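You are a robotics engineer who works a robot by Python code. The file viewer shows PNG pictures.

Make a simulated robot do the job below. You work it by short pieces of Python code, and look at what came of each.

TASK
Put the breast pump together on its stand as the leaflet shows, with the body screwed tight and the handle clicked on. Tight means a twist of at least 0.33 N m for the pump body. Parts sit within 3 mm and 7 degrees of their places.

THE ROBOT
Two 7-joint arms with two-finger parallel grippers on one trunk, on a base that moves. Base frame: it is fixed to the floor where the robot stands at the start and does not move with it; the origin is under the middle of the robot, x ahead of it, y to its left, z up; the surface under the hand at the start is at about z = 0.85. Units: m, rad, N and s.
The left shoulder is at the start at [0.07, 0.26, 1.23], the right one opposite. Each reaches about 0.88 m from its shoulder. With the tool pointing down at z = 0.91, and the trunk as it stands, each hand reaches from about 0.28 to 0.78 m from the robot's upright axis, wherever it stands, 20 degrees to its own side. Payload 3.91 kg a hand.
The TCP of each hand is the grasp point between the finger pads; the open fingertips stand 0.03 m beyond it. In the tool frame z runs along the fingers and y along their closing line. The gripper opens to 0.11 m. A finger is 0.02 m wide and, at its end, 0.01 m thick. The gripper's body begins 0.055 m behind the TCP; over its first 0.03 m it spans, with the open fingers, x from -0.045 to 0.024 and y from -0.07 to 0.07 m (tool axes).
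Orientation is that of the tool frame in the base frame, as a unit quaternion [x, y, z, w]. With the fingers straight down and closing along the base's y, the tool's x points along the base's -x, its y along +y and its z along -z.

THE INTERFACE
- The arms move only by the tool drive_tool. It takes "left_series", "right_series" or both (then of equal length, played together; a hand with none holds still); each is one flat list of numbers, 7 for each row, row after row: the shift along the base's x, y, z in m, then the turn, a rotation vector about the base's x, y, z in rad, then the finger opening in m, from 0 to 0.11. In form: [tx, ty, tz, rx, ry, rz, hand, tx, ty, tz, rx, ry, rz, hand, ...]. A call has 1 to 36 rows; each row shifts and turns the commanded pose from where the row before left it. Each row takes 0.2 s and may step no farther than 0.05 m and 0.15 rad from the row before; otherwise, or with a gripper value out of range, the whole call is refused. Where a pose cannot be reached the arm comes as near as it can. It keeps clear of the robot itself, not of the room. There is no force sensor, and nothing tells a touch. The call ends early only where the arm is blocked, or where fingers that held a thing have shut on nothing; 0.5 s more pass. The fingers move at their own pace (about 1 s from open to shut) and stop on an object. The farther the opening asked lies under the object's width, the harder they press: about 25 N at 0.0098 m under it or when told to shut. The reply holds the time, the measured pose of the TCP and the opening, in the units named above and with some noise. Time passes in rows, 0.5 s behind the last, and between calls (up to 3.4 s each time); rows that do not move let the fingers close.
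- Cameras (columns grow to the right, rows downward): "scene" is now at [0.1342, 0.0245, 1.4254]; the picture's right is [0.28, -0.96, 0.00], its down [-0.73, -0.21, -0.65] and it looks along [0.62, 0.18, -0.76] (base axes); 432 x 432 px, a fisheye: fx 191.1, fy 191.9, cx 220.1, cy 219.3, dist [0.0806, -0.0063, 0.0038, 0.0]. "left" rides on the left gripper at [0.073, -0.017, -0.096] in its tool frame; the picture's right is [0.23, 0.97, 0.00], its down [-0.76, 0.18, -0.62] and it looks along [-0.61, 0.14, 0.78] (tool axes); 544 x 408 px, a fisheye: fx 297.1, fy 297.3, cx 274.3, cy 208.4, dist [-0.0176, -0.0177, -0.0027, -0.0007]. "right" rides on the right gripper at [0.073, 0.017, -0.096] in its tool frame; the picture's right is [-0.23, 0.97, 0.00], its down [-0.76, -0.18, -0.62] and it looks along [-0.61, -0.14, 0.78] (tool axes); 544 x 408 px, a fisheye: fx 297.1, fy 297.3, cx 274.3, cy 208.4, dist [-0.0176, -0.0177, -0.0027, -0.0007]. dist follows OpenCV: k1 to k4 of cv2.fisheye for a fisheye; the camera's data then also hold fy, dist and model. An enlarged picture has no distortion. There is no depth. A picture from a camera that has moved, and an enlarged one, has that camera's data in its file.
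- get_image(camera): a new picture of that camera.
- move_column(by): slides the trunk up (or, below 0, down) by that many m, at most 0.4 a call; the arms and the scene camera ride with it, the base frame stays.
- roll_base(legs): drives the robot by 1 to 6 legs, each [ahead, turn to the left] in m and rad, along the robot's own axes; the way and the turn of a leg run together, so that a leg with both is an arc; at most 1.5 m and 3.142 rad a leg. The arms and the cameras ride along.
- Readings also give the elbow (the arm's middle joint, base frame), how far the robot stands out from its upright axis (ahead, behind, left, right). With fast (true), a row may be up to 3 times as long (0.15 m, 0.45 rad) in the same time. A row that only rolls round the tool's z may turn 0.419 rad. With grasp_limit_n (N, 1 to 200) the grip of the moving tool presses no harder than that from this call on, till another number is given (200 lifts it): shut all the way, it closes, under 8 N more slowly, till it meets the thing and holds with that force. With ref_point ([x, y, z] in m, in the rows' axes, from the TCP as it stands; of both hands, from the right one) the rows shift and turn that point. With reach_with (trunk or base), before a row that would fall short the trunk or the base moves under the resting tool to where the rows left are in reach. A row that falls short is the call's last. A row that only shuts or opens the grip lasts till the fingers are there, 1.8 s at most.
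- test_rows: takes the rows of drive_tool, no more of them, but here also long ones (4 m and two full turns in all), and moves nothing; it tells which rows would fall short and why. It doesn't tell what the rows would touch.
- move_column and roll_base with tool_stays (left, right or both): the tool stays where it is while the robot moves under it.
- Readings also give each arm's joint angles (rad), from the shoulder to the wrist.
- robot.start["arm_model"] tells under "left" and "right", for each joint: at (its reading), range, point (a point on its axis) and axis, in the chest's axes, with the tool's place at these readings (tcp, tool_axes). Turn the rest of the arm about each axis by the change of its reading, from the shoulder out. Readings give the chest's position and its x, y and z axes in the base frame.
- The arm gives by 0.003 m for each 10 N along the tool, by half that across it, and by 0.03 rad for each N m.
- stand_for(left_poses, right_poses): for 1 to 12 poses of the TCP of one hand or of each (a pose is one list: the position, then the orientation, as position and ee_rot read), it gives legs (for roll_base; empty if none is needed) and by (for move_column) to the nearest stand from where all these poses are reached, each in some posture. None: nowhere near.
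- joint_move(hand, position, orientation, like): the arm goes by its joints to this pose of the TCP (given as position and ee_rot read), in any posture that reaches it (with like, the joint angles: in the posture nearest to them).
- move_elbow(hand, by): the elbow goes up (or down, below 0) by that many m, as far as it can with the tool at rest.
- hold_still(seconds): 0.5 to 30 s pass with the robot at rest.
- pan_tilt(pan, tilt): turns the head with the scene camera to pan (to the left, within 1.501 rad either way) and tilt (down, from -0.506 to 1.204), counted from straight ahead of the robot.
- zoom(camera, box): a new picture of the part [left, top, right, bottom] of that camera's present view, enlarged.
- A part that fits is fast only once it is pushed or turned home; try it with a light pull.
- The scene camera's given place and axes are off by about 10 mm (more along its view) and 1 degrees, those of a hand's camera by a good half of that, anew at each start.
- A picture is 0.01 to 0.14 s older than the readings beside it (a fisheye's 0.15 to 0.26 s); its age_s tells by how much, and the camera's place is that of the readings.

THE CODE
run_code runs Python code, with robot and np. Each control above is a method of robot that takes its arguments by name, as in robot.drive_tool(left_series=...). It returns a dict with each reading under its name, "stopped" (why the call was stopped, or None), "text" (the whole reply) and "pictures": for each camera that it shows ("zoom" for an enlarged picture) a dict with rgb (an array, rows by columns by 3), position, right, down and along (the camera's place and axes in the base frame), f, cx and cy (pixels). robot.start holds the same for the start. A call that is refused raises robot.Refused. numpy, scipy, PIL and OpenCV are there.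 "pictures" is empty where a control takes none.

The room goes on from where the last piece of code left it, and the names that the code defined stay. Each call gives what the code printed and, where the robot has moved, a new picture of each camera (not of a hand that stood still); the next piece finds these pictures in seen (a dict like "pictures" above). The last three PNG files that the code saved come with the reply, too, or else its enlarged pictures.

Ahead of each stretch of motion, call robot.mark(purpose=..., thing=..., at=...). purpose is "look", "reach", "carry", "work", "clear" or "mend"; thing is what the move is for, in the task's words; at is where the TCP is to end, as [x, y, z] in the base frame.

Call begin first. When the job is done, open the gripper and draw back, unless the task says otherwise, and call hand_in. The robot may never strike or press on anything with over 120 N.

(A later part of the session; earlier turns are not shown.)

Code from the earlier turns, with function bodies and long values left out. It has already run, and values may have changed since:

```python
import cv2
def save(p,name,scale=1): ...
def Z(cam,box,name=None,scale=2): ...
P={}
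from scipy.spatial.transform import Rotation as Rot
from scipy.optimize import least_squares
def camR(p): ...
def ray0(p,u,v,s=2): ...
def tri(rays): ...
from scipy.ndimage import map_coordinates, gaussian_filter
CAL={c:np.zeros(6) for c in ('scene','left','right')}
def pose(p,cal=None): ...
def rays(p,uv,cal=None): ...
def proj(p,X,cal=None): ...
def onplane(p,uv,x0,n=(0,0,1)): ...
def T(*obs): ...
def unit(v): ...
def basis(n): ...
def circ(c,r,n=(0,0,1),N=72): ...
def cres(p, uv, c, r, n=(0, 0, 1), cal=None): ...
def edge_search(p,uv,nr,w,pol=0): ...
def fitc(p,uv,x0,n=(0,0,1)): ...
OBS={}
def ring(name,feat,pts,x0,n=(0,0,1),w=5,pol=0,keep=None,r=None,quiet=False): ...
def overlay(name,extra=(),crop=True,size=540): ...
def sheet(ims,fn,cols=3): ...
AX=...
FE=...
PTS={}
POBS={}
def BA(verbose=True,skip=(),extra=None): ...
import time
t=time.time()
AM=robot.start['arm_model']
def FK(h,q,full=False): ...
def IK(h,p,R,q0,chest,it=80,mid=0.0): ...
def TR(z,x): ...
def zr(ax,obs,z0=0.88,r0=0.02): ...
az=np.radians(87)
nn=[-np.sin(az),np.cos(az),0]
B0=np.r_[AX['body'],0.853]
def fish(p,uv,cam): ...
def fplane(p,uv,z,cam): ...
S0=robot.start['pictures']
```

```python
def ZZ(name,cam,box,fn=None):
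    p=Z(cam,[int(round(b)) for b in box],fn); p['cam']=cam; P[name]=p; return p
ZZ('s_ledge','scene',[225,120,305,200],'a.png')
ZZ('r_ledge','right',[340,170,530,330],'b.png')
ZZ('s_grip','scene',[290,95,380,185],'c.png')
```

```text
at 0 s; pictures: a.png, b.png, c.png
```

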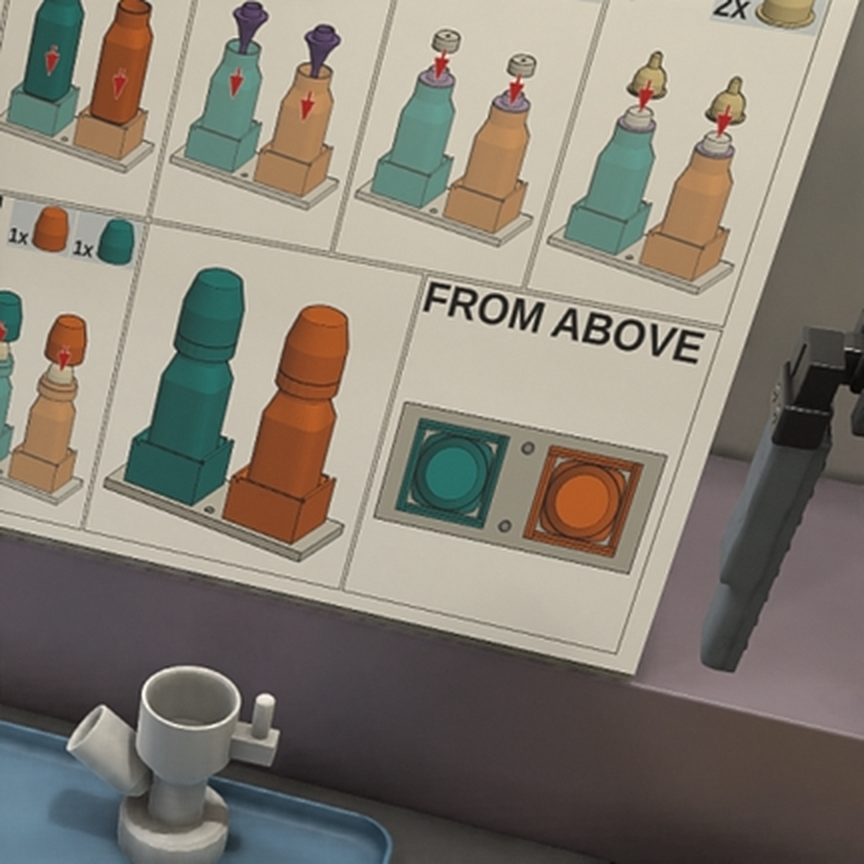

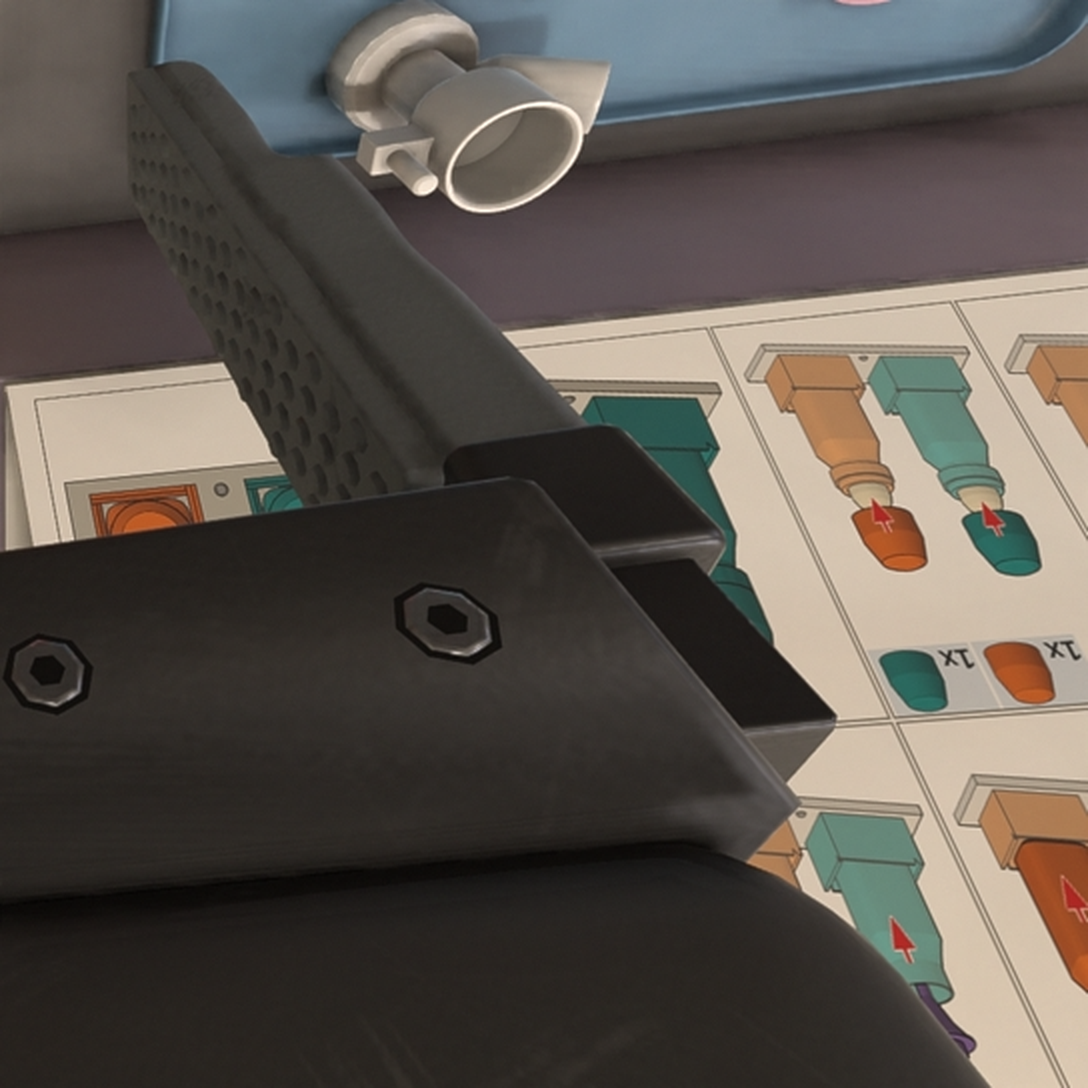

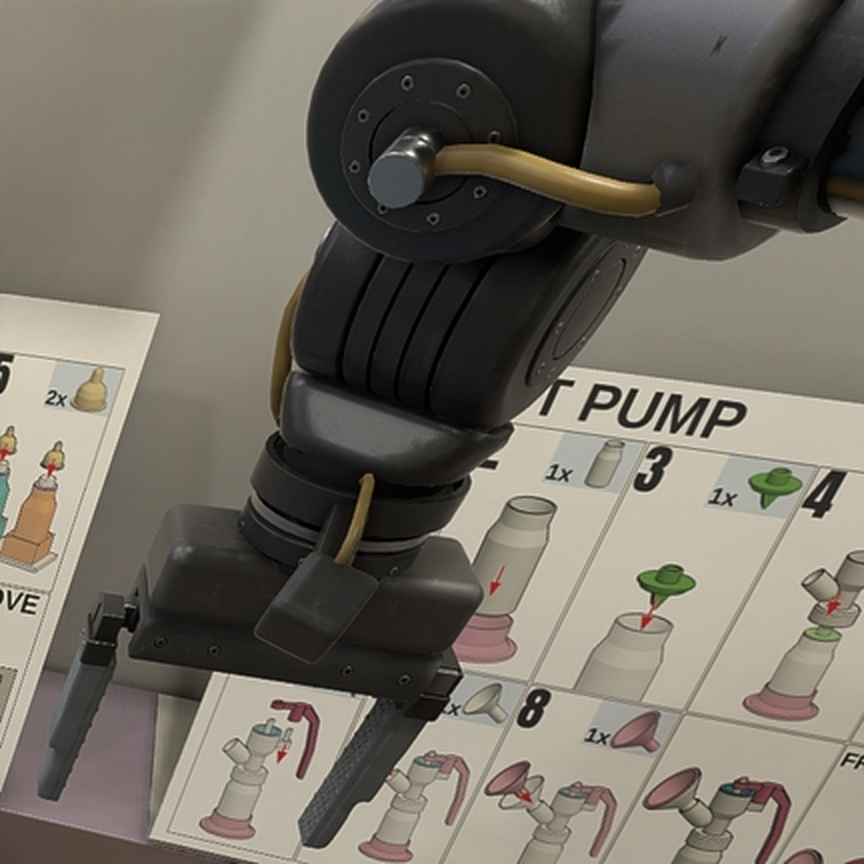

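```python
for k,o in {'lf1':[('s_ledge',616,653),('r_ledge',35,400)],'lf2':[('s_ledge',84,528),('r_ledge',709,328)],'lf3':[('s_ledge',148,220),('r_ledge',893,721)],'lf4':[('s_ledge',504,526),('r_ledge',221,490)]}.items():
    x,e=T(*o); print(k,x,e); POBS[k]=o; PTS[k]=x
def side(head,tilt):
    h,t=np.radians([head,tilt]); return TR([np.cos(h)*np.cos(t),np.sin(h)*np.cos(t),-np.sin(t)],[0,0,1])
def down(az): a=np.radians(az); return TR([0,0,-1],[np.cos(a),np.sin(a),0])
for chest in ([0.10,0,1.2287],[0.10,0,1.31]):
  chest=np.array(chest); print(chest)
  q=np.array(AM['right']['at'])
  for n,p,R in [('mid',[0.5,-0.05,1.02],side(60,50)),('bot',[0.5225,0.106,0.905],side(30,12)),('st',[0.6,-0.111,0.905],side(10,12)),('hand',[0.55,0,1.15],side(90,10)),('ins',[0.6,-0.21,1.05],side(90,45))]:
    q,e,el=IK('right',p,R,q,chest,mid=0.1); print('R',n,q.round(2),round(e,4),el.round(2))
  q=np.array(AM['left']['at'])
  for n,p,R in [('val',[0.64,0.217,0.906],down(180)),('st',[0.6,-0.111,1.02],down(140)),('body',[0.758,0.09,0.945],down(87)),('st',[0.6,-0.111,1.08],down(87)),('st',[0.6,-0.111,1.03],down(0)),('st',[0.6,-0.111,1.03],down(-90)),('dia',[0.52,0.19,0.905],down(0)),('hpl',[0.6,-0.05,1.02],side(0,45)),('hand',[0.55,0.08,1.15],side(-90,0)),('hold',[0.6,-0.111,0.905],side(-20,12))]:
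    q,e,el=IK('left',p,R,q,chest,mid=0.1); print('L',n,q.round(2),round(e,4),el.round(2))
```

```text
lf1 [ 0.8118 -0.0832  0.9596] [0.0003, 0.0003]
lf2 [0.8315 0.1581 0.9611] [0.0004, 0.0004]
lf3 [0.8991 0.1535 1.0743] [0.0001, 0.0001]
lf4 [ 0.8393 -0.0245  0.9938] [0.0001, 0.0001]
[0.1    0.     1.2287]
R mid [ 1.53 -0.04 -2.56  0.61 -1.46  2.    2.99] 0.2771 [ 0.55 -0.23  1.19]
R bot [ 0.36 -0.39  0.44  0.04 -1.46  0.65  1.51] 0.1635 [ 0.32 -0.13  0.91]
R st [ 0.45 -0.26  0.98  0.04 -1.46  0.62  1.42] 0.1812 [ 0.35 -0.19  0.9 ]
R hand [ 1.32 -0.29  1.78  0.04 -1.46 -2.    2.83] 0.1875 [ 0.53 -0.18  1.13]
R ins [ 1.27  0.15  1.24  0.04 -1.46 -2.    2.7 ] 0.1732 [ 0.53 -0.34  1.13]
L val [ 1.7   0.45 -2.02  1.66 -1.17  0.08  2.77] 0.0 [0.52 0.4  1.26]
L st [ 1.94 -0.34 -1.98  1.22 -1.17  0.5   2.47] 0.0 [0.5  0.11 1.34]
L body [ 1.75 -0.1  -2.31  0.87 -1.05  0.61  1.01] 0.0 [0.54 0.2  1.27]
L st [ 2.1  -0.35 -2.02  1.23 -1.12  0.67  1.57] 0.0 [0.48 0.1  1.39]
L st [ 2.03 -0.36 -2.09  1.27 -1.02  0.6   0.11] 0.0 [0.49 0.1  1.37]
L st [ 2.03 -0.36 -2.1   1.27 -1.    0.61 -1.44] 0.0 [0.48 0.1  1.37]
L dia [ 1.78  0.43 -2.13  2.15 -1.07 -0.09  0.07] 0.0 [0.52 0.39 1.29]
L hpl [ 2.05 -0.37 -2.09  1.91 -1.28 -0.4   0.72] 0.0 [0.48 0.1  1.37]
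L hand [ 1.37  0.94 -1.57  2.14 -0.    0.37 -1.77] 0.0 [0.41 0.55 1.18]
L hold [ 0.64 -0.04 -1.7   1.64  1.31 -0.83 -2.99] 0.0 [0.39 0.21 0.92]
[0.1  0.   1.31]
R mid [ 1.13 -0.1  -1.96  0.04 -1.46  1.5   2.99] 0.2523 [ 0.5  -0.19  1.14]
R bot [ 0.28 -0.39  0.65  0.04 -1.37  0.44  1.49] 0.1179 [ 0.29 -0.13  0.97]
R st [ 0.37 -0.29  1.65  0.04 -1.46 -0.11  1.34] 0.1323 [ 0.3  -0.18  0.96]
R hand [ 1.12 -0.27  1.79  0.04 -1.46 -2.    2.63] 0.1695 [ 0.5  -0.19  1.14]
R ins [ 1.12  0.16  1.27  0.04 -1.46 -2.    2.58] 0.1413 [ 0.51 -0.35  1.16]
L val [ 1.49  0.44 -1.96  1.53 -1.14 -0.05  2.66] 0.0 [0.52 0.39 1.27]
L st [ 1.73 -0.35 -1.97  1.16 -1.2   0.32  2.41] 0.0 [0.51 0.1  1.35]
L body [ 1.57 -0.14 -2.33  0.71 -1.02  0.55  0.95] 0.0 [0.54 0.19 1.29]
L st [ 1.9  -0.35 -2.01  1.23 -1.14  0.48  1.56] 0.0 [0.5  0.1  1.41]
L st [ 1.82 -0.37 -2.09  1.21 -1.07  0.42  0.06] 0.0 [0.51 0.1  1.38]
L st [ 1.83 -0.37 -2.1   1.22 -1.05  0.43 -1.5 ] 0.0 [0.51 0.1  1.38]
L dia [ 1.54  0.43 -2.1   2.   -1.08 -0.24 -0.06] 0.0 [0.52 0.39 1.28]
L hpl [ 1.8  -0.39 -2.16  1.8  -1.35 -0.58  0.71] 0.0 [0.51 0.09 1.37]
L hand [ 1.96 -0.17 -2.56  2.5  -1.46 -2.    0.77] 0.1358 [0.52 0.18 1.43]
L hold [ 1.31 -0.39 -2.5   1.49 -0.65 -1.54 -0.08] 0.0 [0.49 0.1  1.2 ]
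at 0 s; pictures: none, as the robot has not moved
```

```python
from scipy.ndimage import gaussian_filter1d
def Rq(q): return Rot.from_quat(q).as_matrix()
def rv(v): return Rot.from_rotvec(v).as_matrix()
def lg(R): return Rot.from_matrix(R).as_rotvec()
def swing_twist(R0,R1,sgn=0):
    z0,z1=R0[:,2],R1[:,2]; c=np.cross(z0,z1); s=np.linalg.norm(c)
    sw=c/s*np.arctan2(s,z0@z1) if s>1e-9 else np.zeros(3)
    M=(rv(sw)@R0).T@R1; tw=np.arctan2(M[1,0],M[0,0])
    if sgn and np.sign(tw)!=sgn: tw+=2*np.pi*sgn
    return sw,tw
def dense(start,wps,v=0.04,w=0.135,blend=0.7):
    # wps: (p,R,opening[,twist sign]); gives poses at 20 samples a row
    p0,R0,o0=start; ps=[np.array(p0,float)];Rs=[R0];os_=[o0]
    for wp in wps:
        p1=np.array(wp[0],float); R1=R0 if wp[1] is None else wp[1]; o1=o0 if wp[2] is None else wp[2]
        sw,tw=swing_twist(R0,R1,wp[3] if len(wp)>3 else 0)
        vv=wp[4] if len(wp)>4 else v
        n=max(2,int(np.ceil(20*max(np.linalg.norm(p1-p0)/vv,np.hypot(np.linalg.norm(sw),tw)/w))))
        for i in range(1,n+1):
            t=i/n; ps.append(p0+(p1-p0)*t); Rs.append(rv(sw*t)@R0@rv([0,0,tw*t])); os_.append(o1)
        p0,R0,o0=p1,R1,o1
    pad=int(20*blend*1.5); ps=np.array([ps[0]]*pad+ps+[ps[-1]]*pad); Rs=[Rs[0]]*pad+Rs+[Rs[-1]]*pad; os_=[os_[1]]*(pad+1)+os_[1:]+[os_[-1]]*pad
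    qs=Rot.from_matrix(np.array(Rs)).as_quat()
    for i in range(1,len(qs)):
        if qs[i]@qs[i-1]<0: qs[i]*=-1
    if pad:
        ps=gaussian_filter1d(ps,20*blend,axis=0,mode='nearest',radius=pad); qs=gaussian_filter1d(qs,20*blend,axis=0,mode='nearest',radius=pad)
    return ps,Rot.from_quat(qs).as_matrix(),os_
def rows_of(start,wps,n=None,**kw):
    ps,Rs,os_=dense(start,wps,**kw); m=int(np.ceil((len(ps)-1)/20)); n=max(n or 0,m)
    idx=np.round(np.linspace(0,len(ps)-1,n+1)).astype(int)
    return np.array([np.r_[ps[b]-ps[a],lg(Rs[b]@Rs[a].T),os_[b]] for a,b in zip(idx[:-1],idx[1:])])
CMD={h:(np.array(robot.start[h+'_position']),Rq(robot.start[h+'_ee_rot']),0.11) for h in('left','right')}
def flat(r): return [round(float(x),6) for x in np.array(r).ravel()]
def test(h,wps,**kw):
    r=rows_of(CMD[h],wps,v=0.1,w=0.35,blend=0,**kw)
    t=robot.test_rows(**{h+'_series':flat(r)}); print(len(r),t['text'])
def tobase(p,R,dx=0.10,th=-0.08):
    M=rv([0,0,-th]); return M@(np.array(p)-[dx,0,0]),M@R
for hd in (20,35):
    a=tobase([0.5225-0.07*np.cos(np.radians(hd)),0.106-0.07*np.sin(np.radians(hd)),0.93],side(hd,12)); b=tobase([0.5225,0.106,0.905],side(hd,12)); c=tobase([0.6,-0.111,0.905],side(5,12))
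    test('right',[(*a,0.08,-1),(*b,0.08),(*c,0.08)])
rng=np.random.default_rng(0)
def multi(h,p,R,chest,N=14):
    rg=np.array(AM[h]['range']); out=[]
    for i in range(N):
        q,e,el=IK(h,p,R,rng.uniform(rg[:,0],rg[:,1])*0.7,np.array(chest),it=40)
        if e<1e-3: out.append((el[2],q,el))
    for o in sorted(out,key=lambda o:o[0]): print('  ',o[1].round(2),o[2].round(2))
multi('right',*b,[0,0,1.2287]); print(); multi('right',*c,[0,0,1.2287])
```

```text
15 right hand would fall short: row 8, 9, 10, 11, 12, 13, 14, 15 (row 8: the arm would meet the robot's body; short by 0.006 m and 0.052 rad; another posture of the arm reaches the last pose; with reach_with the robot looks for a place from which the rows are in reach)
15 right hand would fall short: row 10, 11, 12, 13, 14, 15 (row 10: joint 2, 5 at its end (1 is at the shoulder); short by 0.033 m and 0.314 rad; another posture of the arm reaches the last pose; with reach_with the robot looks for a place from which the rows are in reach)
   [-0.25 -0.3  -0.66  1.93  0.01 -0.56  2.75] [ 0.01 -0.13  0.88]
   [-0.3  -0.37 -0.57  1.93 -0.09 -0.56  2.68] [-0.01 -0.11  0.89]
   [ 0.52  0.08 -1.67  1.89  0.97 -0.73 -2.99] [ 0.26 -0.26  0.9 ]
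   [ 0.52  0.08 -1.67  1.89  0.97 -0.73 -2.99] [ 0.26 -0.26  0.9 ]
   [ 0.52  0.08 -1.67  1.89  0.97 -0.73 -2.99] [ 0.26 -0.26  0.9 ]
   [ 0.52  0.08 -1.67  1.89  0.97 -0.73 -2.99] [ 0.26 -0.26  0.9 ]
   [ 0.52  0.08 -1.67  1.89  0.97 -0.73 -2.99] [ 0.26 -0.26  0.9 ]
   [ 0.52  0.08 -1.67  1.89  0.97 -0.73 -2.99] [ 0.26 -0.26  0.9 ]
   [ 0.52  0.08 -1.67  1.89  0.97 -0.73 -2.99] [ 0.26 -0.26  0.9 ]
   [ 0.52  0.08 -1.67  1.89  0.97 -0.73 -2.99] [ 0.26 -0.26  0.9 ]
   [ 0.61  0.07 -1.79  1.88  1.07 -0.77 -2.94] [ 0.28 -0.26  0.91]
   [ 0.78  0.02 -2.03  1.86  1.26 -0.85 -2.84] [ 0.33 -0.24  0.95]
   [ 1.35 -0.39 -2.26  1.83 -1.44 -1.72  0.39] [ 0.4  -0.09  1.13]

   [-0.03  0.02 -0.71  2.04  0.64 -0.57  2.88] [ 0.08 -0.25  0.85]
   [-0.23 -0.39 -0.22  2.05  0.07 -0.53  2.69] [ 0.02 -0.11  0.88]
at 0 s; pictures: scene
```

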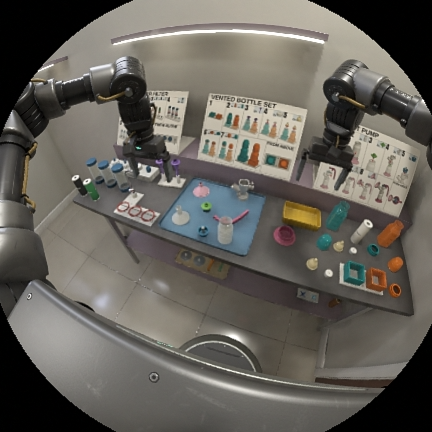

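```python
Z0={h:FK(h,np.zeros(7),True) for h in AM}
def rod(a,t):
    K=np.array([[0,-a[2],a[1]],[a[2],0,-a[0]],[-a[1],a[0],0]]); return np.eye(3)+np.sin(t)[:,None,None]*K+(1-np.cos(t))[:,None,None]*(K@K)
def FKv(h,Q):
    tp,tR,pt,ax=Z0[h]; N=len(Q); R=np.tile(np.eye(3),(N,1,1)); t=np.zeros((N,3)); ps=[];as_=[]
    for i in range(7):
        w=R@pt[i]+t; ps.append(w); as_.append(R@ax[i]); R=R@rod(ax[i],Q[:,i]); t=w-R@pt[i]
    return R@tp+t,R@tR,np.stack(ps,1),np.stack(as_,1)
def manifold(h,p,R,cz=1.2287,N=500):
    rg=np.array(AM[h]['range']); Q=rng.uniform(rg[:,0],rg[:,1],(N,7)); p=np.array(p)-[0,0,cz]
    for it in range(40):
        tp,tR,ps,as_=FKv(h,Q); e=np.c_[p-tp,0.3*Rot.from_matrix(R@tR.transpose(0,2,1)).as_rotvec()]
        J=np.concatenate([np.cross(as_,tp[:,None]-ps),0.3*as_],2).transpose(0,2,1)
        d=(J.transpose(0,2,1)@np.linalg.solve(J@J.transpose(0,2,1)+1e-5*np.eye(6),e[...,None]))[...,0]
        Q=Q+d*np.minimum(1,0.5/np.abs(d).max(1).clip(1e-9))[:,None]
    Q=(Q+np.pi)%(2*np.pi)-np.pi; mg=np.minimum(Q-rg[:,0],rg[:,1]-Q).min(1); ok=(np.linalg.norm(e,axis=1)<1e-4)&(mg>0)
    return Q[ok],mg[ok],ps[ok,3]+[0,0,cz]
def show(lab,h,p,R,cz=1.2287):
    Q,mg,el=manifold(h,p,R,cz); s=lab+' n=%d'%len(Q)
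    for nm,m in(('j5<-.6',Q[:,4]<-0.6),('mid',abs(Q[:,4])<=0.6),('j5>.6',Q[:,4]>0.6)):
        if m.any(): i=np.where(m)[0][mg[m].argmax()]; s+='\n    %s mg %.2f %s el %s'%(nm,mg[i],Q[i].round(2),el[i].round(2))
    print(s)
for hd in(-15,-40,-65):
    show('hold %d'%hd,'left',*tobase([0.6,-0.111,0.905],side(hd,12),0.1,0.18))
show('bot','left',*tobase([0.5225,0.106,0.905],side(-10,12),0.1,0.18))
for n,p,R in [('bot',[0.5225,0.106,0.96],down(180)),('val',[0.64,0.217,0.906],down(200)),('body',[0.758,0.09,0.945],down(267)),('dia',[0.52,0.19,0.905],down(220)),('st',[0.6,-0.111,1.04],down(200))]:
    show(n,'right',*tobase(p,R,0.1,0.18))
```

```text
hold -15 n=68
    mid mg 0.02 [ 1.38 -0.38 -2.39  1.58  0.24 -1.52 -1.08] el [0.4  0.1  1.14]
    j5>.6 mg 0.18 [ 0.76 -0.22 -1.91  1.44  1.28 -0.96 -2.76] el [0.31 0.15 0.96]
hold -40 n=92
    mid mg 0.45 [ 0.73  0.05 -1.61  1.65  0.46 -0.64 -2.48] el [0.32 0.25 0.95]
    j5>.6 mg 0.43 [ 0.93  0.03 -1.88  1.64  0.6  -0.71 -2.27] el [0.37 0.24 0.99]
hold -65 n=118
    j5<-.6 mg 0.30 [ 0.46 -0.03 -0.81  1.53 -0.62 -0.3  -2.7 ] el [0.26 0.23 0.9 ]
    mid mg 0.54 [ 0.9   0.14 -1.58  1.57 -0.   -0.18 -2.21] el [0.37 0.28 0.99]
    j5>.6 mg 0.19 [ 1.36 -0.05 -2.38  1.53  0.64 -0.31 -1.7 ] el [0.43 0.22 1.13]
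bot n=84
    j5<-.6 mg 0.04 [ 1.39 -0.   -2.4   2.16 -0.61 -1.96 -0.27] el [0.44 0.24 1.14]
    mid mg 0.20 [-0.32 -0.13 -0.52  2.17  0.19 -0.55  2.8 ] el [-0.02  0.19  0.87]
    j5>.6 mg 0.12 [-0.11  0.12 -0.88  2.16  0.63 -0.57  2.88] el [0.05 0.28 0.85]
bot n=35
    j5<-.6 mg 0.30 [ 1.83 -0.1  -1.93  1.75 -1.15  0.19 -2.68] el [ 0.43 -0.19  1.31]
    mid mg 0.12 [ 2.13 -0.28 -2.36  1.81 -0.55  0.33 -2.49] el [ 0.38 -0.13  1.4 ]
val n=0
body n=173
    j5<-.6 mg 0.15 [ 1.32 -0.25 -0.07  0.25 -1.22 -1.57  0.14] el [ 0.43 -0.17  1.17]
    mid mg 0.07 [ 0.98 -0.31 -0.2   0.93 -0.02 -1.94 -0.95] el [ 0.38 -0.14  1.05]
    j5>.6 mg 0.08 [ 1.06 -0.32 -0.46  0.75  0.81 -1.93 -1.62] el [ 0.39 -0.13  1.08]
dia n=19
    j5<-.6 mg 0.09 [ 1.57 -0.31 -1.8   1.31 -1.35  0.06  2.68] el [ 0.42 -0.12  1.22]
st n=31
    j5<-.6 mg 0.10 [ 1.94  0.51 -1.85  2.03 -1.35  0.25  2.9 ] el [ 0.39 -0.42  1.35]
at 0 s; pictures: none, as the robot has not moved
```

```python
def tob(p,R,b):
    M=rv([0,0,-b[2]]); return M@(np.array(p)-[b[0],b[1],0]),M@R
hu=unit([-0.88,0.47,0]); hr=np.array([-hu[1],hu[0],0])
zg=unit(-hu+[0,0,-1])
KEY=[('right','bot',[0.5225,0.106,0.96],down(270)),('right','val',[0.64,0.217,0.906],down(290)),('right','body',[0.758,0.09,0.945],down(87)),('right','dia',[0.52,0.19,0.905],down(290)),('right','st',[0.6,-0.111,1.06],down(300)),
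('right','hpick',[0.6,0.10,0.88],TR(zg,[0,0,1])),('right','hplace',[0.58,-0.05,1.03],side(0,45)),('right','ins',[0.6,-0.21,1.05],side(90,45)),
('left','hold',[0.6,-0.111,0.905],side(-40,12)),('left','cu',[0.739,0.277,0.915],down(90)),('left','sh',[0.566,0.303,0.915],down(90))]
print([k[1] for k in KEY])
for a,th,cz in[(0.10,0.2,1.23),(0.10,0.3,1.23),(0.12,0.25,1.23),(0.08,0.3,1.23),(0.08,0.38,1.23),(0.10,0.3,1.28)]:
    b=(a*np.sin(th)/th,a*(1-np.cos(th))/th,th); o=[]
    for h,n,p,R in KEY:
        Q,mg,el=manifold(h,*tob(p,R,b),cz,250); m=Q[:,2]<-1.0
        o.append(mg[m].max() if m.any() else -1)
    print(a,th,cz,np.round(o,2))
```

```text
['bot', 'val', 'body', 'dia', 'st', 'hpick', 'hplace', 'ins', 'hold', 'cu', 'sh']
0.1 0.2 1.23 [ 0.33 -1.    0.18  0.14  0.31 -1.    0.04  0.43  0.41  0.25  0.41]
0.1 0.3 1.23 [ 0.41  0.17  0.34  0.25  0.33 -1.   -1.    0.37  0.31 -1.    0.38]
0.12 0.25 1.23 [ 0.37  0.11  0.32  0.19  0.31 -1.   -1.    0.33  0.36  0.29  0.41]
0.08 0.3 1.23 [ 0.29  0.13  0.3   0.26  0.34 -1.   -1.    0.44  0.3  -1.    0.37]
0.08 0.38 1.23 [ 0.46  0.27  0.34  0.35  0.3   0.05 -1.    0.4   0.22 -1.    0.4 ]
0.1 0.3 1.28 [ 0.42  0.15  0.36  0.24  0.27 -1.   -1.    0.4   0.29 -1.    0.41]
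at 0 s; pictures: none, as the robot has not moved
```

```python
def state(r,show=True):
    global LAST; LAST=r
    if show:
        print('stopped:',r['stopped'],'t',r['time_s'],'chest',r['chest position'])
        for h in('left','right'):
            p=np.array(r[h+'_position']);R=Rq(r[h+'_ee_rot'])
            print(h,p,'err mm',((p-CMD[h][0])*1e3).round(1),'rot err',lg(R@CMD[h][1].T).round(4),'open',r[h+'_opening'],'q',np.round(r[h+'_joint angles'],2),'el',np.round(r[h+'_elbow'],2))
robot.mark(purpose='reach',thing='pump parts on the tray',at=[0.75,0.04,1.133])
r=robot.roll_base(legs=[[0.12,0.26]]); print(r['text'])
for h in CMD: CMD[h]=(np.array(r[h+'_position']),Rq(r[h+'_ee_rot']),0.11)
state(r,False)
```

```text
time_s: 1.7
left_position: [0.5355, 0.4823, 1.1073]
left_ee_rot: [-0.128, 0.992, -0.001, 0.0]
left_opening: 0.1096
left_joint angles: [2.145, 0.726, -2.012, 1.74, -1.461, 0.407, 2.513]
left_elbow: [0.3099, 0.5735, 1.3844]
right_position: [0.7506, 0.039, 1.1321]
right_ee_rot: [-0.129, 0.992, 0.0, 0.0]
right_opening: 0.1099
right_joint angles: [2.047, 0.112, -2.004, 1.114, -1.461, 0.586, 2.499]
right_elbow: [0.5865, -0.1446, 1.3911]
trunk travel left (down, up): [-0.74, 0.2]
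robot x, y, heading: [0.1189, 0.0127, 0.257]
stands out: [0.673, 0.284, 0.572, 0.355]
chest position: [0.1185, 0.0153, 1.2299]
chest axes: [[0.9671, 0.2544, -0.0017], [-0.2544, 0.9671, -0.0013], [0.0013, 0.0017, 1.0]]
head pan, tilt: [0.281, 0.862]
at 2 s; pictures: scene, right, left
```

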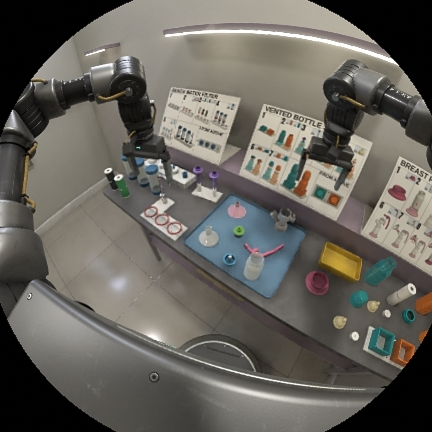

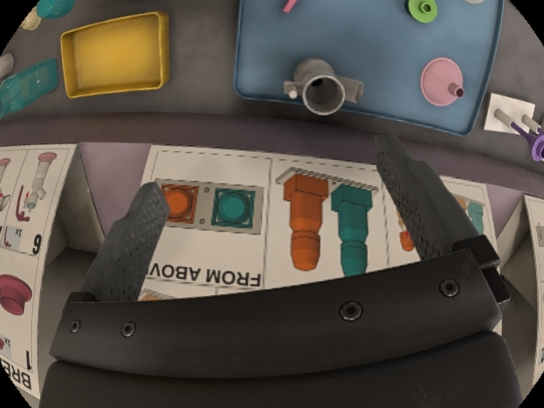

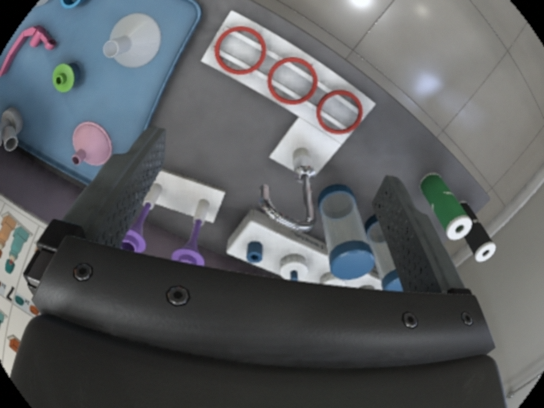

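```python
CUR={}
def fresh(*cams):
    for c in cams or ('scene','left','right'):
        p=robot.get_image(camera=c)['pictures'][c]; p['cam']=c; CUR[c]=p
def fproj(p,X):
    o,R=pose(p); c=(np.atleast_2d(X)-o)@R; rr=np.hypot(c[:,0],c[:,1]); th=np.arctan2(rr,c[:,2]); k=p['dist']
    td=th*(1+k[0]*th**2+k[1]*th**4+k[2]*th**6+k[3]*th**8)
    return np.c_[p['cx']+p['f']*td*c[:,0]/rr,p['cy']+p['fy']*td*c[:,1]/rr]
def look(name,cam,X,rad,fn=None):
    p=CUR[cam]; o,R=pose(p); X=np.array(X,float); H,W=p['rgb'].shape[:2]
    uv=fproj(p,circ(X,rad,X-o,16)); lo=uv.min(0); hi=uv.max(0)
    b=[max(0,lo[0]),max(0,lo[1]),min(W,hi[0]),min(H,hi[1])]
    if b[2]-b[0]<8 or b[3]-b[1]<8: print(name,'out of view',lo,hi); return None
    try: return ZZ(name,cam,b,fn)
    except robot.Refused as e: print(name,'refused',e)
POL={'cup_in':1,'bot_top':-1,'st_top':-1,'cu_hole':1,'sh_hole':1,'valve_hole':1}
def auto(name,feats,w=10):
    for f in feats:
        a,z,r=FE[f]
        try:
            c,rr=ring(name,f,None,np.r_[AX[a],z],r=r,w=w,pol=POL.get(f,0),quiet=True)
            print(name,f,'d mm',((c[:2]-AX[a])*1e3).round(1),'dr %.2f'%((rr-r)*1e3),len(OBS[(name,f)]))
        except Exception as e: print(name,f,'fail',e)
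def at(a,z): return np.r_[AX[a],z]
fresh()
ZZ('leaf','scene',[372,172,428,255],'a.png')
look('r1_body','right',at('body',0.91),0.05,'b.png'); auto('r1_body',['cup_in'],14)
look('r1_val','right',at('val',0.88),0.03); auto('r1_val',['valve','valve_hole'],14)
look('r1_cu','right',at('cu',0.87),0.04); auto('r1_cu',['cu_rim','cu_hole'])
look('l1_val','left',at('val',0.88),0.03); auto('l1_val',['valve','valve_hole'])
look('l1_cu','left',at('cu',0.87),0.04); auto('l1_cu',['cu_rim','cu_hole'])
look('l1_sh','left',at('sh',0.88),0.045); auto('l1_sh',['sh_rim','sh_hole'])
look('l1_body','left',at('body',0.92),0.035); auto('l1_body',['cup_in'])
for a,z,fs in[('st',0.86,['st_top']),('bot',0.92,['bot_top']),('dia',0.87,['dia_out','dia_in']),('val',0.87,['valve','valve_hole']),('body',0.91,['cup_in']),('cu',0.87,['cu_hole','cu_rim'])]:
    look('s1_'+a,'scene',at(a,z),0.04); auto('s1_'+a,fs,6)
sheet([overlay(n,size=300) for n in P if n[1]=='1'],'c.png',5)
```

```text
r1_body cup_in d mm [0.8 1.3] dr -0.73 40
r1_val valve d mm [2.1 0.7] dr -0.08 72
r1_val valve_hole d mm [0.3 0.5] dr 0.54 17
r1_cu cu_rim d mm [1.5 0.1] dr -0.24 67
r1_cu cu_hole d mm [0.3 0.1] dr 0.44 13
l1_val valve d mm [-0.9  1.7] dr -0.13 72
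l1_val valve_hole d mm [-1.   1.8] dr -0.01 72
l1_cu cu_rim d mm [-1.9  1.5] dr -0.25 60
l1_cu cu_hole d mm [-2.   1.8] dr 0.02 72
l1_sh sh_rim d mm [0.1 1.1] dr -0.70 50
l1_sh sh_hole d mm [-0.3  2. ] dr -0.03 72
l1_body out of view [-25.8886 118.3597] [  6.1509 161.3511]
l1_body cup_in fail 'l1_body'
s1_st st_top d mm [0.7 1.4] dr -0.04 71
s1_bot bot_top d mm [0.6 1.2] dr -0.04 68
s1_dia dia_out d mm [0.3 0.9] dr -0.02 72
s1_dia dia_in d mm [0.3 0.9] dr -0.02 72
s1_val valve d mm [-0.2  0.8] dr -0.03 72
s1_val valve_hole d mm [-0.2  0.8] dr -0.02 72
s1_body cup_in d mm [-0.5  1.5] dr -0.17 59
s1_cu cu_hole d mm [-0.9  0.5] dr -0.17 72
s1_cu cu_rim d mm [-0.8  0.5] dr -0.13 68
at 2 s; pictures: a.png, b.png, c.png
```

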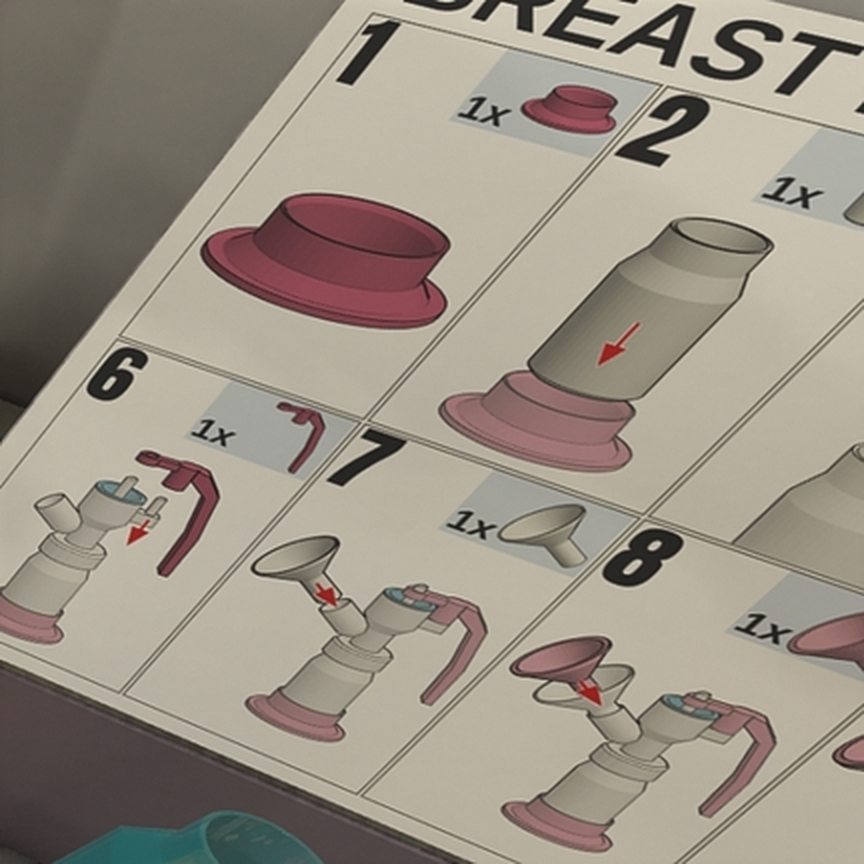

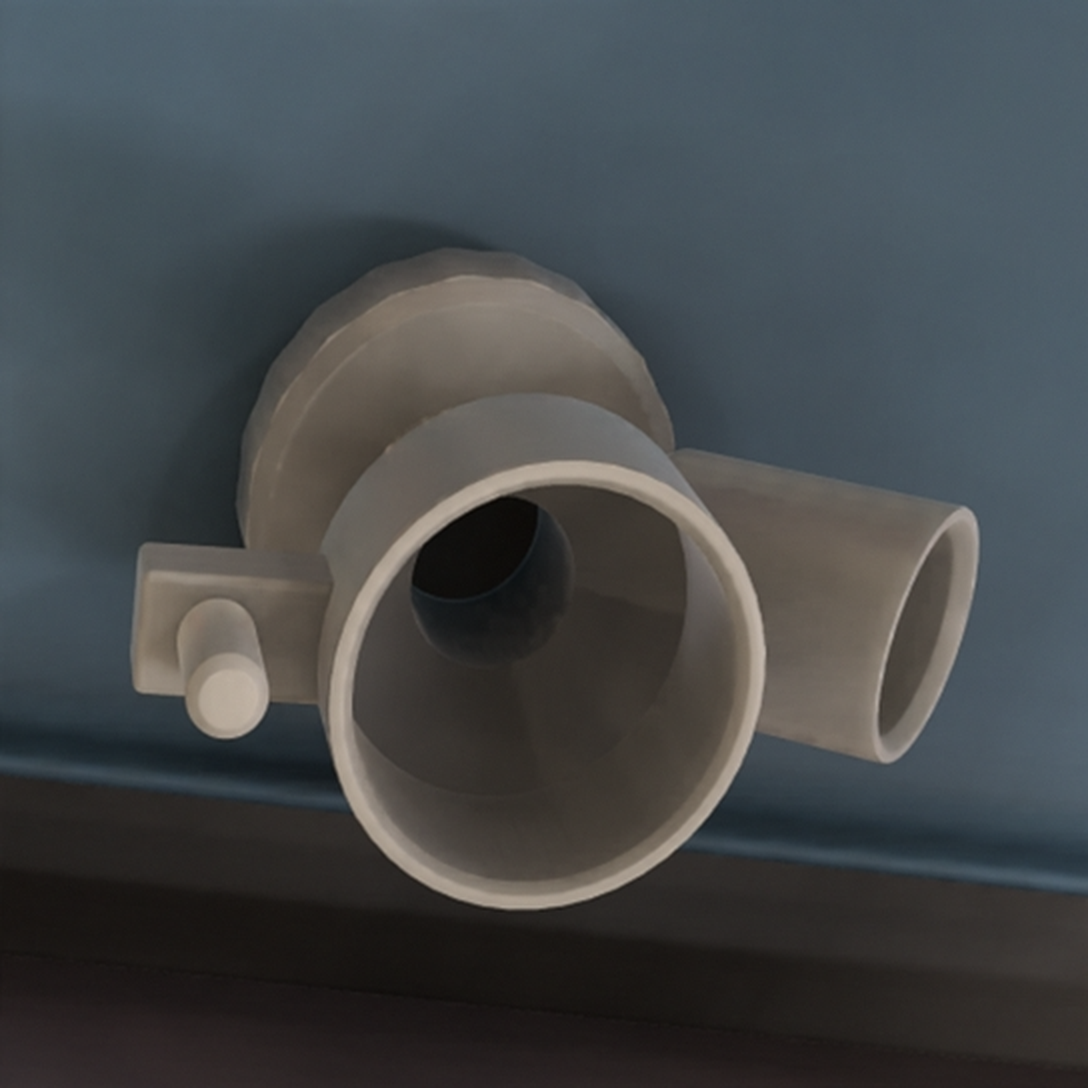

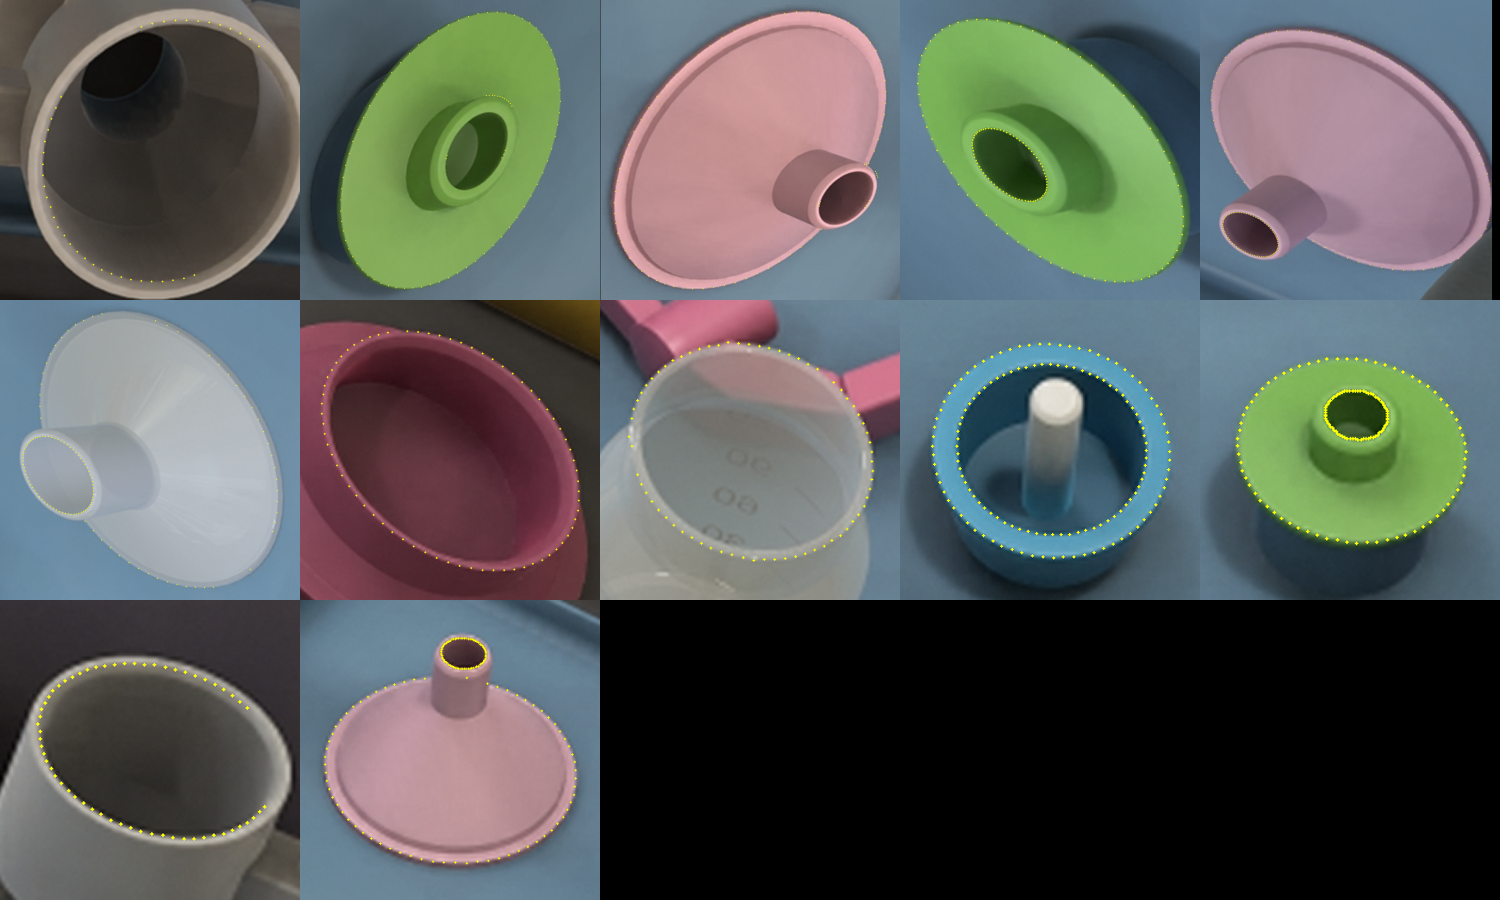

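```python
def shiftsearch(p,curves,W=40):
    if '_g' not in p:
        f=gaussian_filter(p['rgb'].astype(float),(1.2,1.2,0)); gy,gx=np.gradient(f,axis=(0,1)); p['_g']=(gx,gy)
    gx,gy=p['_g']; H=gx.shape[0]; s=np.arange(-W//2,W//2+1); tot=0
    for uv,pol in curves:
        t=np.roll(uv,-1,0)-np.roll(uv,1,0); nr=np.c_[t[:,1],-t[:,0]]; nr/=np.linalg.norm(nr,axis=1)[:,None]
        if ((uv-uv.mean(0))*nr).sum()<0: nr=-nr
        q=np.round((uv+.5)/2-.5).astype(int)
        X=(q[:,0]+s[None,:,None]+0*s[:,None,None]).clip(0,H-1); Y=(q[:,1]+s[:,None,None]+0*s[None,:,None]).clip(0,H-1)
        d=gx[Y,X]*nr[:,0,None]+gy[Y,X]*nr[:,1,None]; g=np.linalg.norm(d,axis=-1)
        if pol: g=g*(np.sign(d.sum(-1))==pol)
        tot=tot+np.sqrt(g.clip(0,15)).sum(-1)
    i,j=np.unravel_index(tot.argmax(),tot.shape); return np.array([s[j],s[i]])*2
def rings(name,specs,W=50,w=5,n=(0,0,1)):
    # specs: (feat,centre,r,pol)
    p=P[name]; sh=shiftsearch(p,[(proj(p,circ(c,r,n)),pol) for f,c,r,pol in specs],W); out={}
    for f,c,r,pol in specs:
        try:
            c0=onplane(p,proj(p,c)+sh,c,n)[0]
            c1,rr=ring(name,f,None,c0,n=n,r=r,w=w,pol=pol,quiet=True); out[f]=(c1,rr)
            print(name,f,'d mm',((c1-c)*1e3).round(1),'dr %.2f'%((rr-r)*1e3),len(OBS[(name,f)]))
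        except Exception as e: print(name,f,'fail',e)
    return out
def auto(name,feats,W=50,w=5):
    if name in P: return rings(name,[(f,at(FE[f][0],FE[f][1]),FE[f][2],POL.get(f,0)) for f in feats],W,w)
FE['cup_out']=['body',0.9357,0.0217]; POL['cup_out']=-1
for k in [k for k in OBS if k[1] in('cup_in',)]: del OBS[k]
for n in('r_body','s_body','s1_body','r1_body'): auto(n,['cup_out'],W=40 if n[0]=='r' else 8,w=4)
auto('r1_val',['valve','valve_hole']);auto('r1_cu',['cu_rim','cu_hole'])
POBS['pin'].append(('r1_body',224,700))
import inspect
_ls=least_squares
def BA2(**kw):
    global least_squares
    def ls(fun,x0,**k):
        f=_ls(fun,x0,x_scale=1e-3,method='lm',max_nfev=4*len(x0))
        for i in range(2):
            w=1/(1+(fun(f.x)/1.5)**2)**0.5; f=_ls(lambda x:fun(x)*w,f.x,x_scale=1e-3,method='lm',max_nfev=2*len(x0))
        return f
    least_squares=ls
    try: BA(**kw)
    finally: least_squares=_ls
t=time.time(); BA2(); print(time.time()-t)
```

```text
r_body cup_out d mm [ 0.  -0.1 -0. ] dr -0.04 72
s_body cup_out d mm [-0.  -0.1 -0. ] dr 0.03 72
s1_body cup_out d mm [-0.5  1.3 -0. ] dr -0.11 70
r1_body cup_out d mm [ 1.6  1.3 -0. ] dr -0.24 71
r1_val valve d mm [2.1 0.7 0. ] dr -0.08 72
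r1_val valve_hole d mm [2.2 0.7 0. ] dr 0.04 72
r1_cu cu_rim d mm [1.5 0.1 0. ] dr -0.24 67
r1_cu cu_hole d mm [1.7 0.1 0. ] dr 0.05 72
('s_handle', 'bot_top') -0.27 0.83
('s_handle', 'bot_bot') 4.02 1.22
('r_handle', 'bot_bot') 2.29 5.00
('r_stand', 'st_base') 0.16 1.06
('r_stand', 'st_top') -0.72 1.28
('l_bottle', 'st_top') 1.15 6.26
('s_dia', 'dia_out') 0.25 0.94
('l_dia', 'dia_out') 0.74 0.87
('s_dia', 'dia_in') 0.21 0.88
('r_handle', 'valve') 0.37 1.98
('r_handle', 'valve_hole') -0.23 2.16
('l_cush', 'cu_rim') -0.06 2.25
('s_cush', 'cu_hole') -0.90 1.13
('l_cush', 'cu_hole') -0.27 3.49
('r_handle', 'cu_hole') -0.71 2.01
('s_shield', 'sh_rim') -0.76 1.29
('l_shield', 'sh_rim') -1.20 4.14
('s_shield', 'sh_hole') -0.84 2.55
('r1_val', 'valve') -0.24 0.94
('r1_val', 'valve_hole') -0.01 0.86
('r1_cu', 'cu_rim') -2.02 2.85
('l1_val', 'valve') 1.15 1.24
('l1_cu', 'cu_rim') 0.40 3.63
('l1_cu', 'cu_hole') 0.16 1.55
('l1_sh', 'sh_rim') -5.08 3.01
('l1_sh', 'sh_hole') 0.18 1.08
('s1_st', 'st_top') -0.41 5.13
('s1_bot', 'bot_top') -0.17 0.86
('s1_val', 'valve') 0.29 0.97
('s1_cu', 'cu_hole') -0.94 0.82
('s1_cu', 'cu_rim') -0.55 1.48
('r_body', 'cup_out') 0.45 0.88
('s_body', 'cup_out') 0.32 0.97
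('s1_body', 'cup_out') -0.05 0.84
pin r_body [-0.9497  2.846 ]
cost 418.85824885299365
scene [ 0.0052 -0.0083 -0.0132 -0.013   0.0095 -0.0109] [0.0019 0.0019 0.0025 0.0006 0.002  0.0023]
left [ 0.0042 -0.0001  0.0006 -0.0016 -0.0086 -0.008 ] [0.0014 0.0018 0.0031 0.0005 0.0019 0.0024]
right [-0.0005 -0.0007 -0.0041 -0.0059 -0.0033  0.0058] [0.0024 0.0023 0.0037 0.0008 0.0019 0.0023]
body [0.7604 0.0886] [0.0034 0.0025] cup_out z0.9361 r0.0218
bot [0.5242 0.1054] [0.0025 0.0019] bot_bot z0.8537 r0.0264 bot_top z0.9517 r0.0213
cu [0.7424 0.277 ] [0.0031 0.0022] cu_hole z0.8994 r0.0066 cu_rim z0.8512 r0.0377
dia [0.5223 0.1885] [0.0024 0.0017] dia_in z0.8719 r0.0174 dia_out z0.8719 r0.0217
sh [0.5682 0.3035] [0.0024 0.0017] sh_hole z0.9128 r0.0088 sh_rim z0.8524 r0.0372
st [ 0.599  -0.1144] [0.0032 0.0027] st_base z0.8525 r0.0436 st_top z0.8785 r0.0299
val [0.6416 0.2168] [0.0028 0.002 ] valve z0.8737 r0.0208 valve_hole z0.8840 r0.0057
pin [0.759  0.0559 0.9443] [0.0034 0.0025 0.0037]
diapin [0.5224 0.1885 0.8896] [0.0024 0.0018 0.0038]
lf1 [ 0.8149 -0.0864  0.9602] [0.0046 0.003  0.0042]
lf2 [0.8344 0.157  0.9614] [0.0038 0.0027 0.0037]
lf3 [0.9012 0.1524 1.0767] [0.0041 0.0029 0.0034]
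lf4 [ 0.8422 -0.0269  0.9951] [0.0044 0.0029 0.0038]
10.185674905776978
at 2 s; pictures: none, as the robot has not moved
```

```python
for c in('scene','left','right'):
    print(c,seen[c]['position'],seen[c]['along'],CUR[c]['position'],CUR[c]['along'])
for n in P:
    if n[1]=='1': print(n,P[n]['position'],P[n]['along'],P[n]['f'],P[n]['age_s'])
for r_,S in((robot.start,S0),(LAST,CUR)):
    for h in('left','right'):
        R=Rq(r_[h+'_ee_rot']); print(h,R.T@(S[h]['position']-r_[h+'_position']),lg(R.T@camR(S[h])))
        tp,tR=FK(h,r_[h+'_joint angles']); C=np.array(r_['chest axes']).T; tp=C@tp+r_['chest position']; tR=C@tR
        print('  fk',tp,tR.T@(S[h]['position']-tp),lg(tR.T@camR(S[h])))
    print('scene',C.T@(S['scene']['position']-r_['chest position']),lg(C.T@camR(S['scene'])))
print(robot.get_image(camera='left')['taken'])
```

```text
scene [0.2423 0.0746 1.4252] [ 0.5572  0.3326 -0.7608] [0.2423 0.0746 1.4252] [ 0.5572  0.3326 -0.7608]
left [0.4703 0.4474 1.2047] [ 0.5501  0.2894 -0.7834] [0.4703 0.4474 1.2047] [ 0.5501  0.2894 -0.7834]
right [0.676  0.0365 1.228 ] [ 0.6215  0.0157 -0.7833] [0.676  0.0365 1.228 ] [ 0.6215  0.0157 -0.7833]
r1_body [0.676  0.0365 1.228 ] [ 0.6215  0.0157 -0.7833] 1420.6 0.259
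r1_val [0.676  0.0365 1.228 ] [ 0.6215  0.0157 -0.7833] 1588.8 0.259
r1_cu [0.676  0.0365 1.228 ] [ 0.6215  0.0157 -0.7833] 1467.1 0.259
l1_val [0.4703 0.4474 1.2047] [ 0.5501  0.2894 -0.7834] 1383.1 0.226
l1_cu [0.4703 0.4474 1.2047] [ 0.5501  0.2894 -0.7834] 1770.5 0.226
l1_sh [0.4703 0.4474 1.2047] [ 0.5501  0.2894 -0.7834] 1009.6 0.226
s1_st [0.2423 0.0746 1.4252] [ 0.5572  0.3326 -0.7608] 1611.6 0.228
s1_bot [0.2423 0.0746 1.4252] [ 0.5572  0.3326 -0.7608] 1611.6 0.228
s1_dia [0.2423 0.0746 1.4252] [ 0.5572  0.3326 -0.7608] 1611.6 0.228
s1_val [0.2423 0.0746 1.4252] [ 0.5572  0.3326 -0.7608] 1611.6 0.228
s1_body [0.2423 0.0746 1.4252] [ 0.5572  0.3326 -0.7608] 1611.6 0.228
s1_cu [0.2423 0.0746 1.4252] [ 0.5572  0.3326 -0.7608] 1611.6 0.228
left [ 0.0732 -0.0161 -0.0957] [-0.5681 -0.4507  1.2855]
  fk [0.5211 0.3438 1.1088] [ 0.0716 -0.0168 -0.0966] [-0.5698 -0.4506  1.2857]
right [ 0.0735  0.0169 -0.0948] [-0.4769 -0.6039  1.7234]
  fk [ 0.6172 -0.139   1.132 ] [ 0.0732  0.0172 -0.0963] [-0.4762 -0.6041  1.7253]
scene [0.1342 0.0241 0.1967] [-2.0134  1.5132 -0.5593]
left [ 0.0719 -0.0174 -0.0973] [-0.5664 -0.449   1.2871]
  fk [0.5353 0.4808 1.1092] [ 0.0716 -0.0159 -0.0953] [-0.5675 -0.4508  1.2876]
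right [ 0.0728  0.0167 -0.0959] [-0.4749 -0.6028  1.7251]
  fk [0.7504 0.0373 1.1326] [ 0.0724  0.0181 -0.0953] [-0.478  -0.6027  1.7253]
scene [0.1345 0.0256 0.1956] [-2.0133  1.5131 -0.5593]
at 2 s; pictures: none, as the robot has not moved
```

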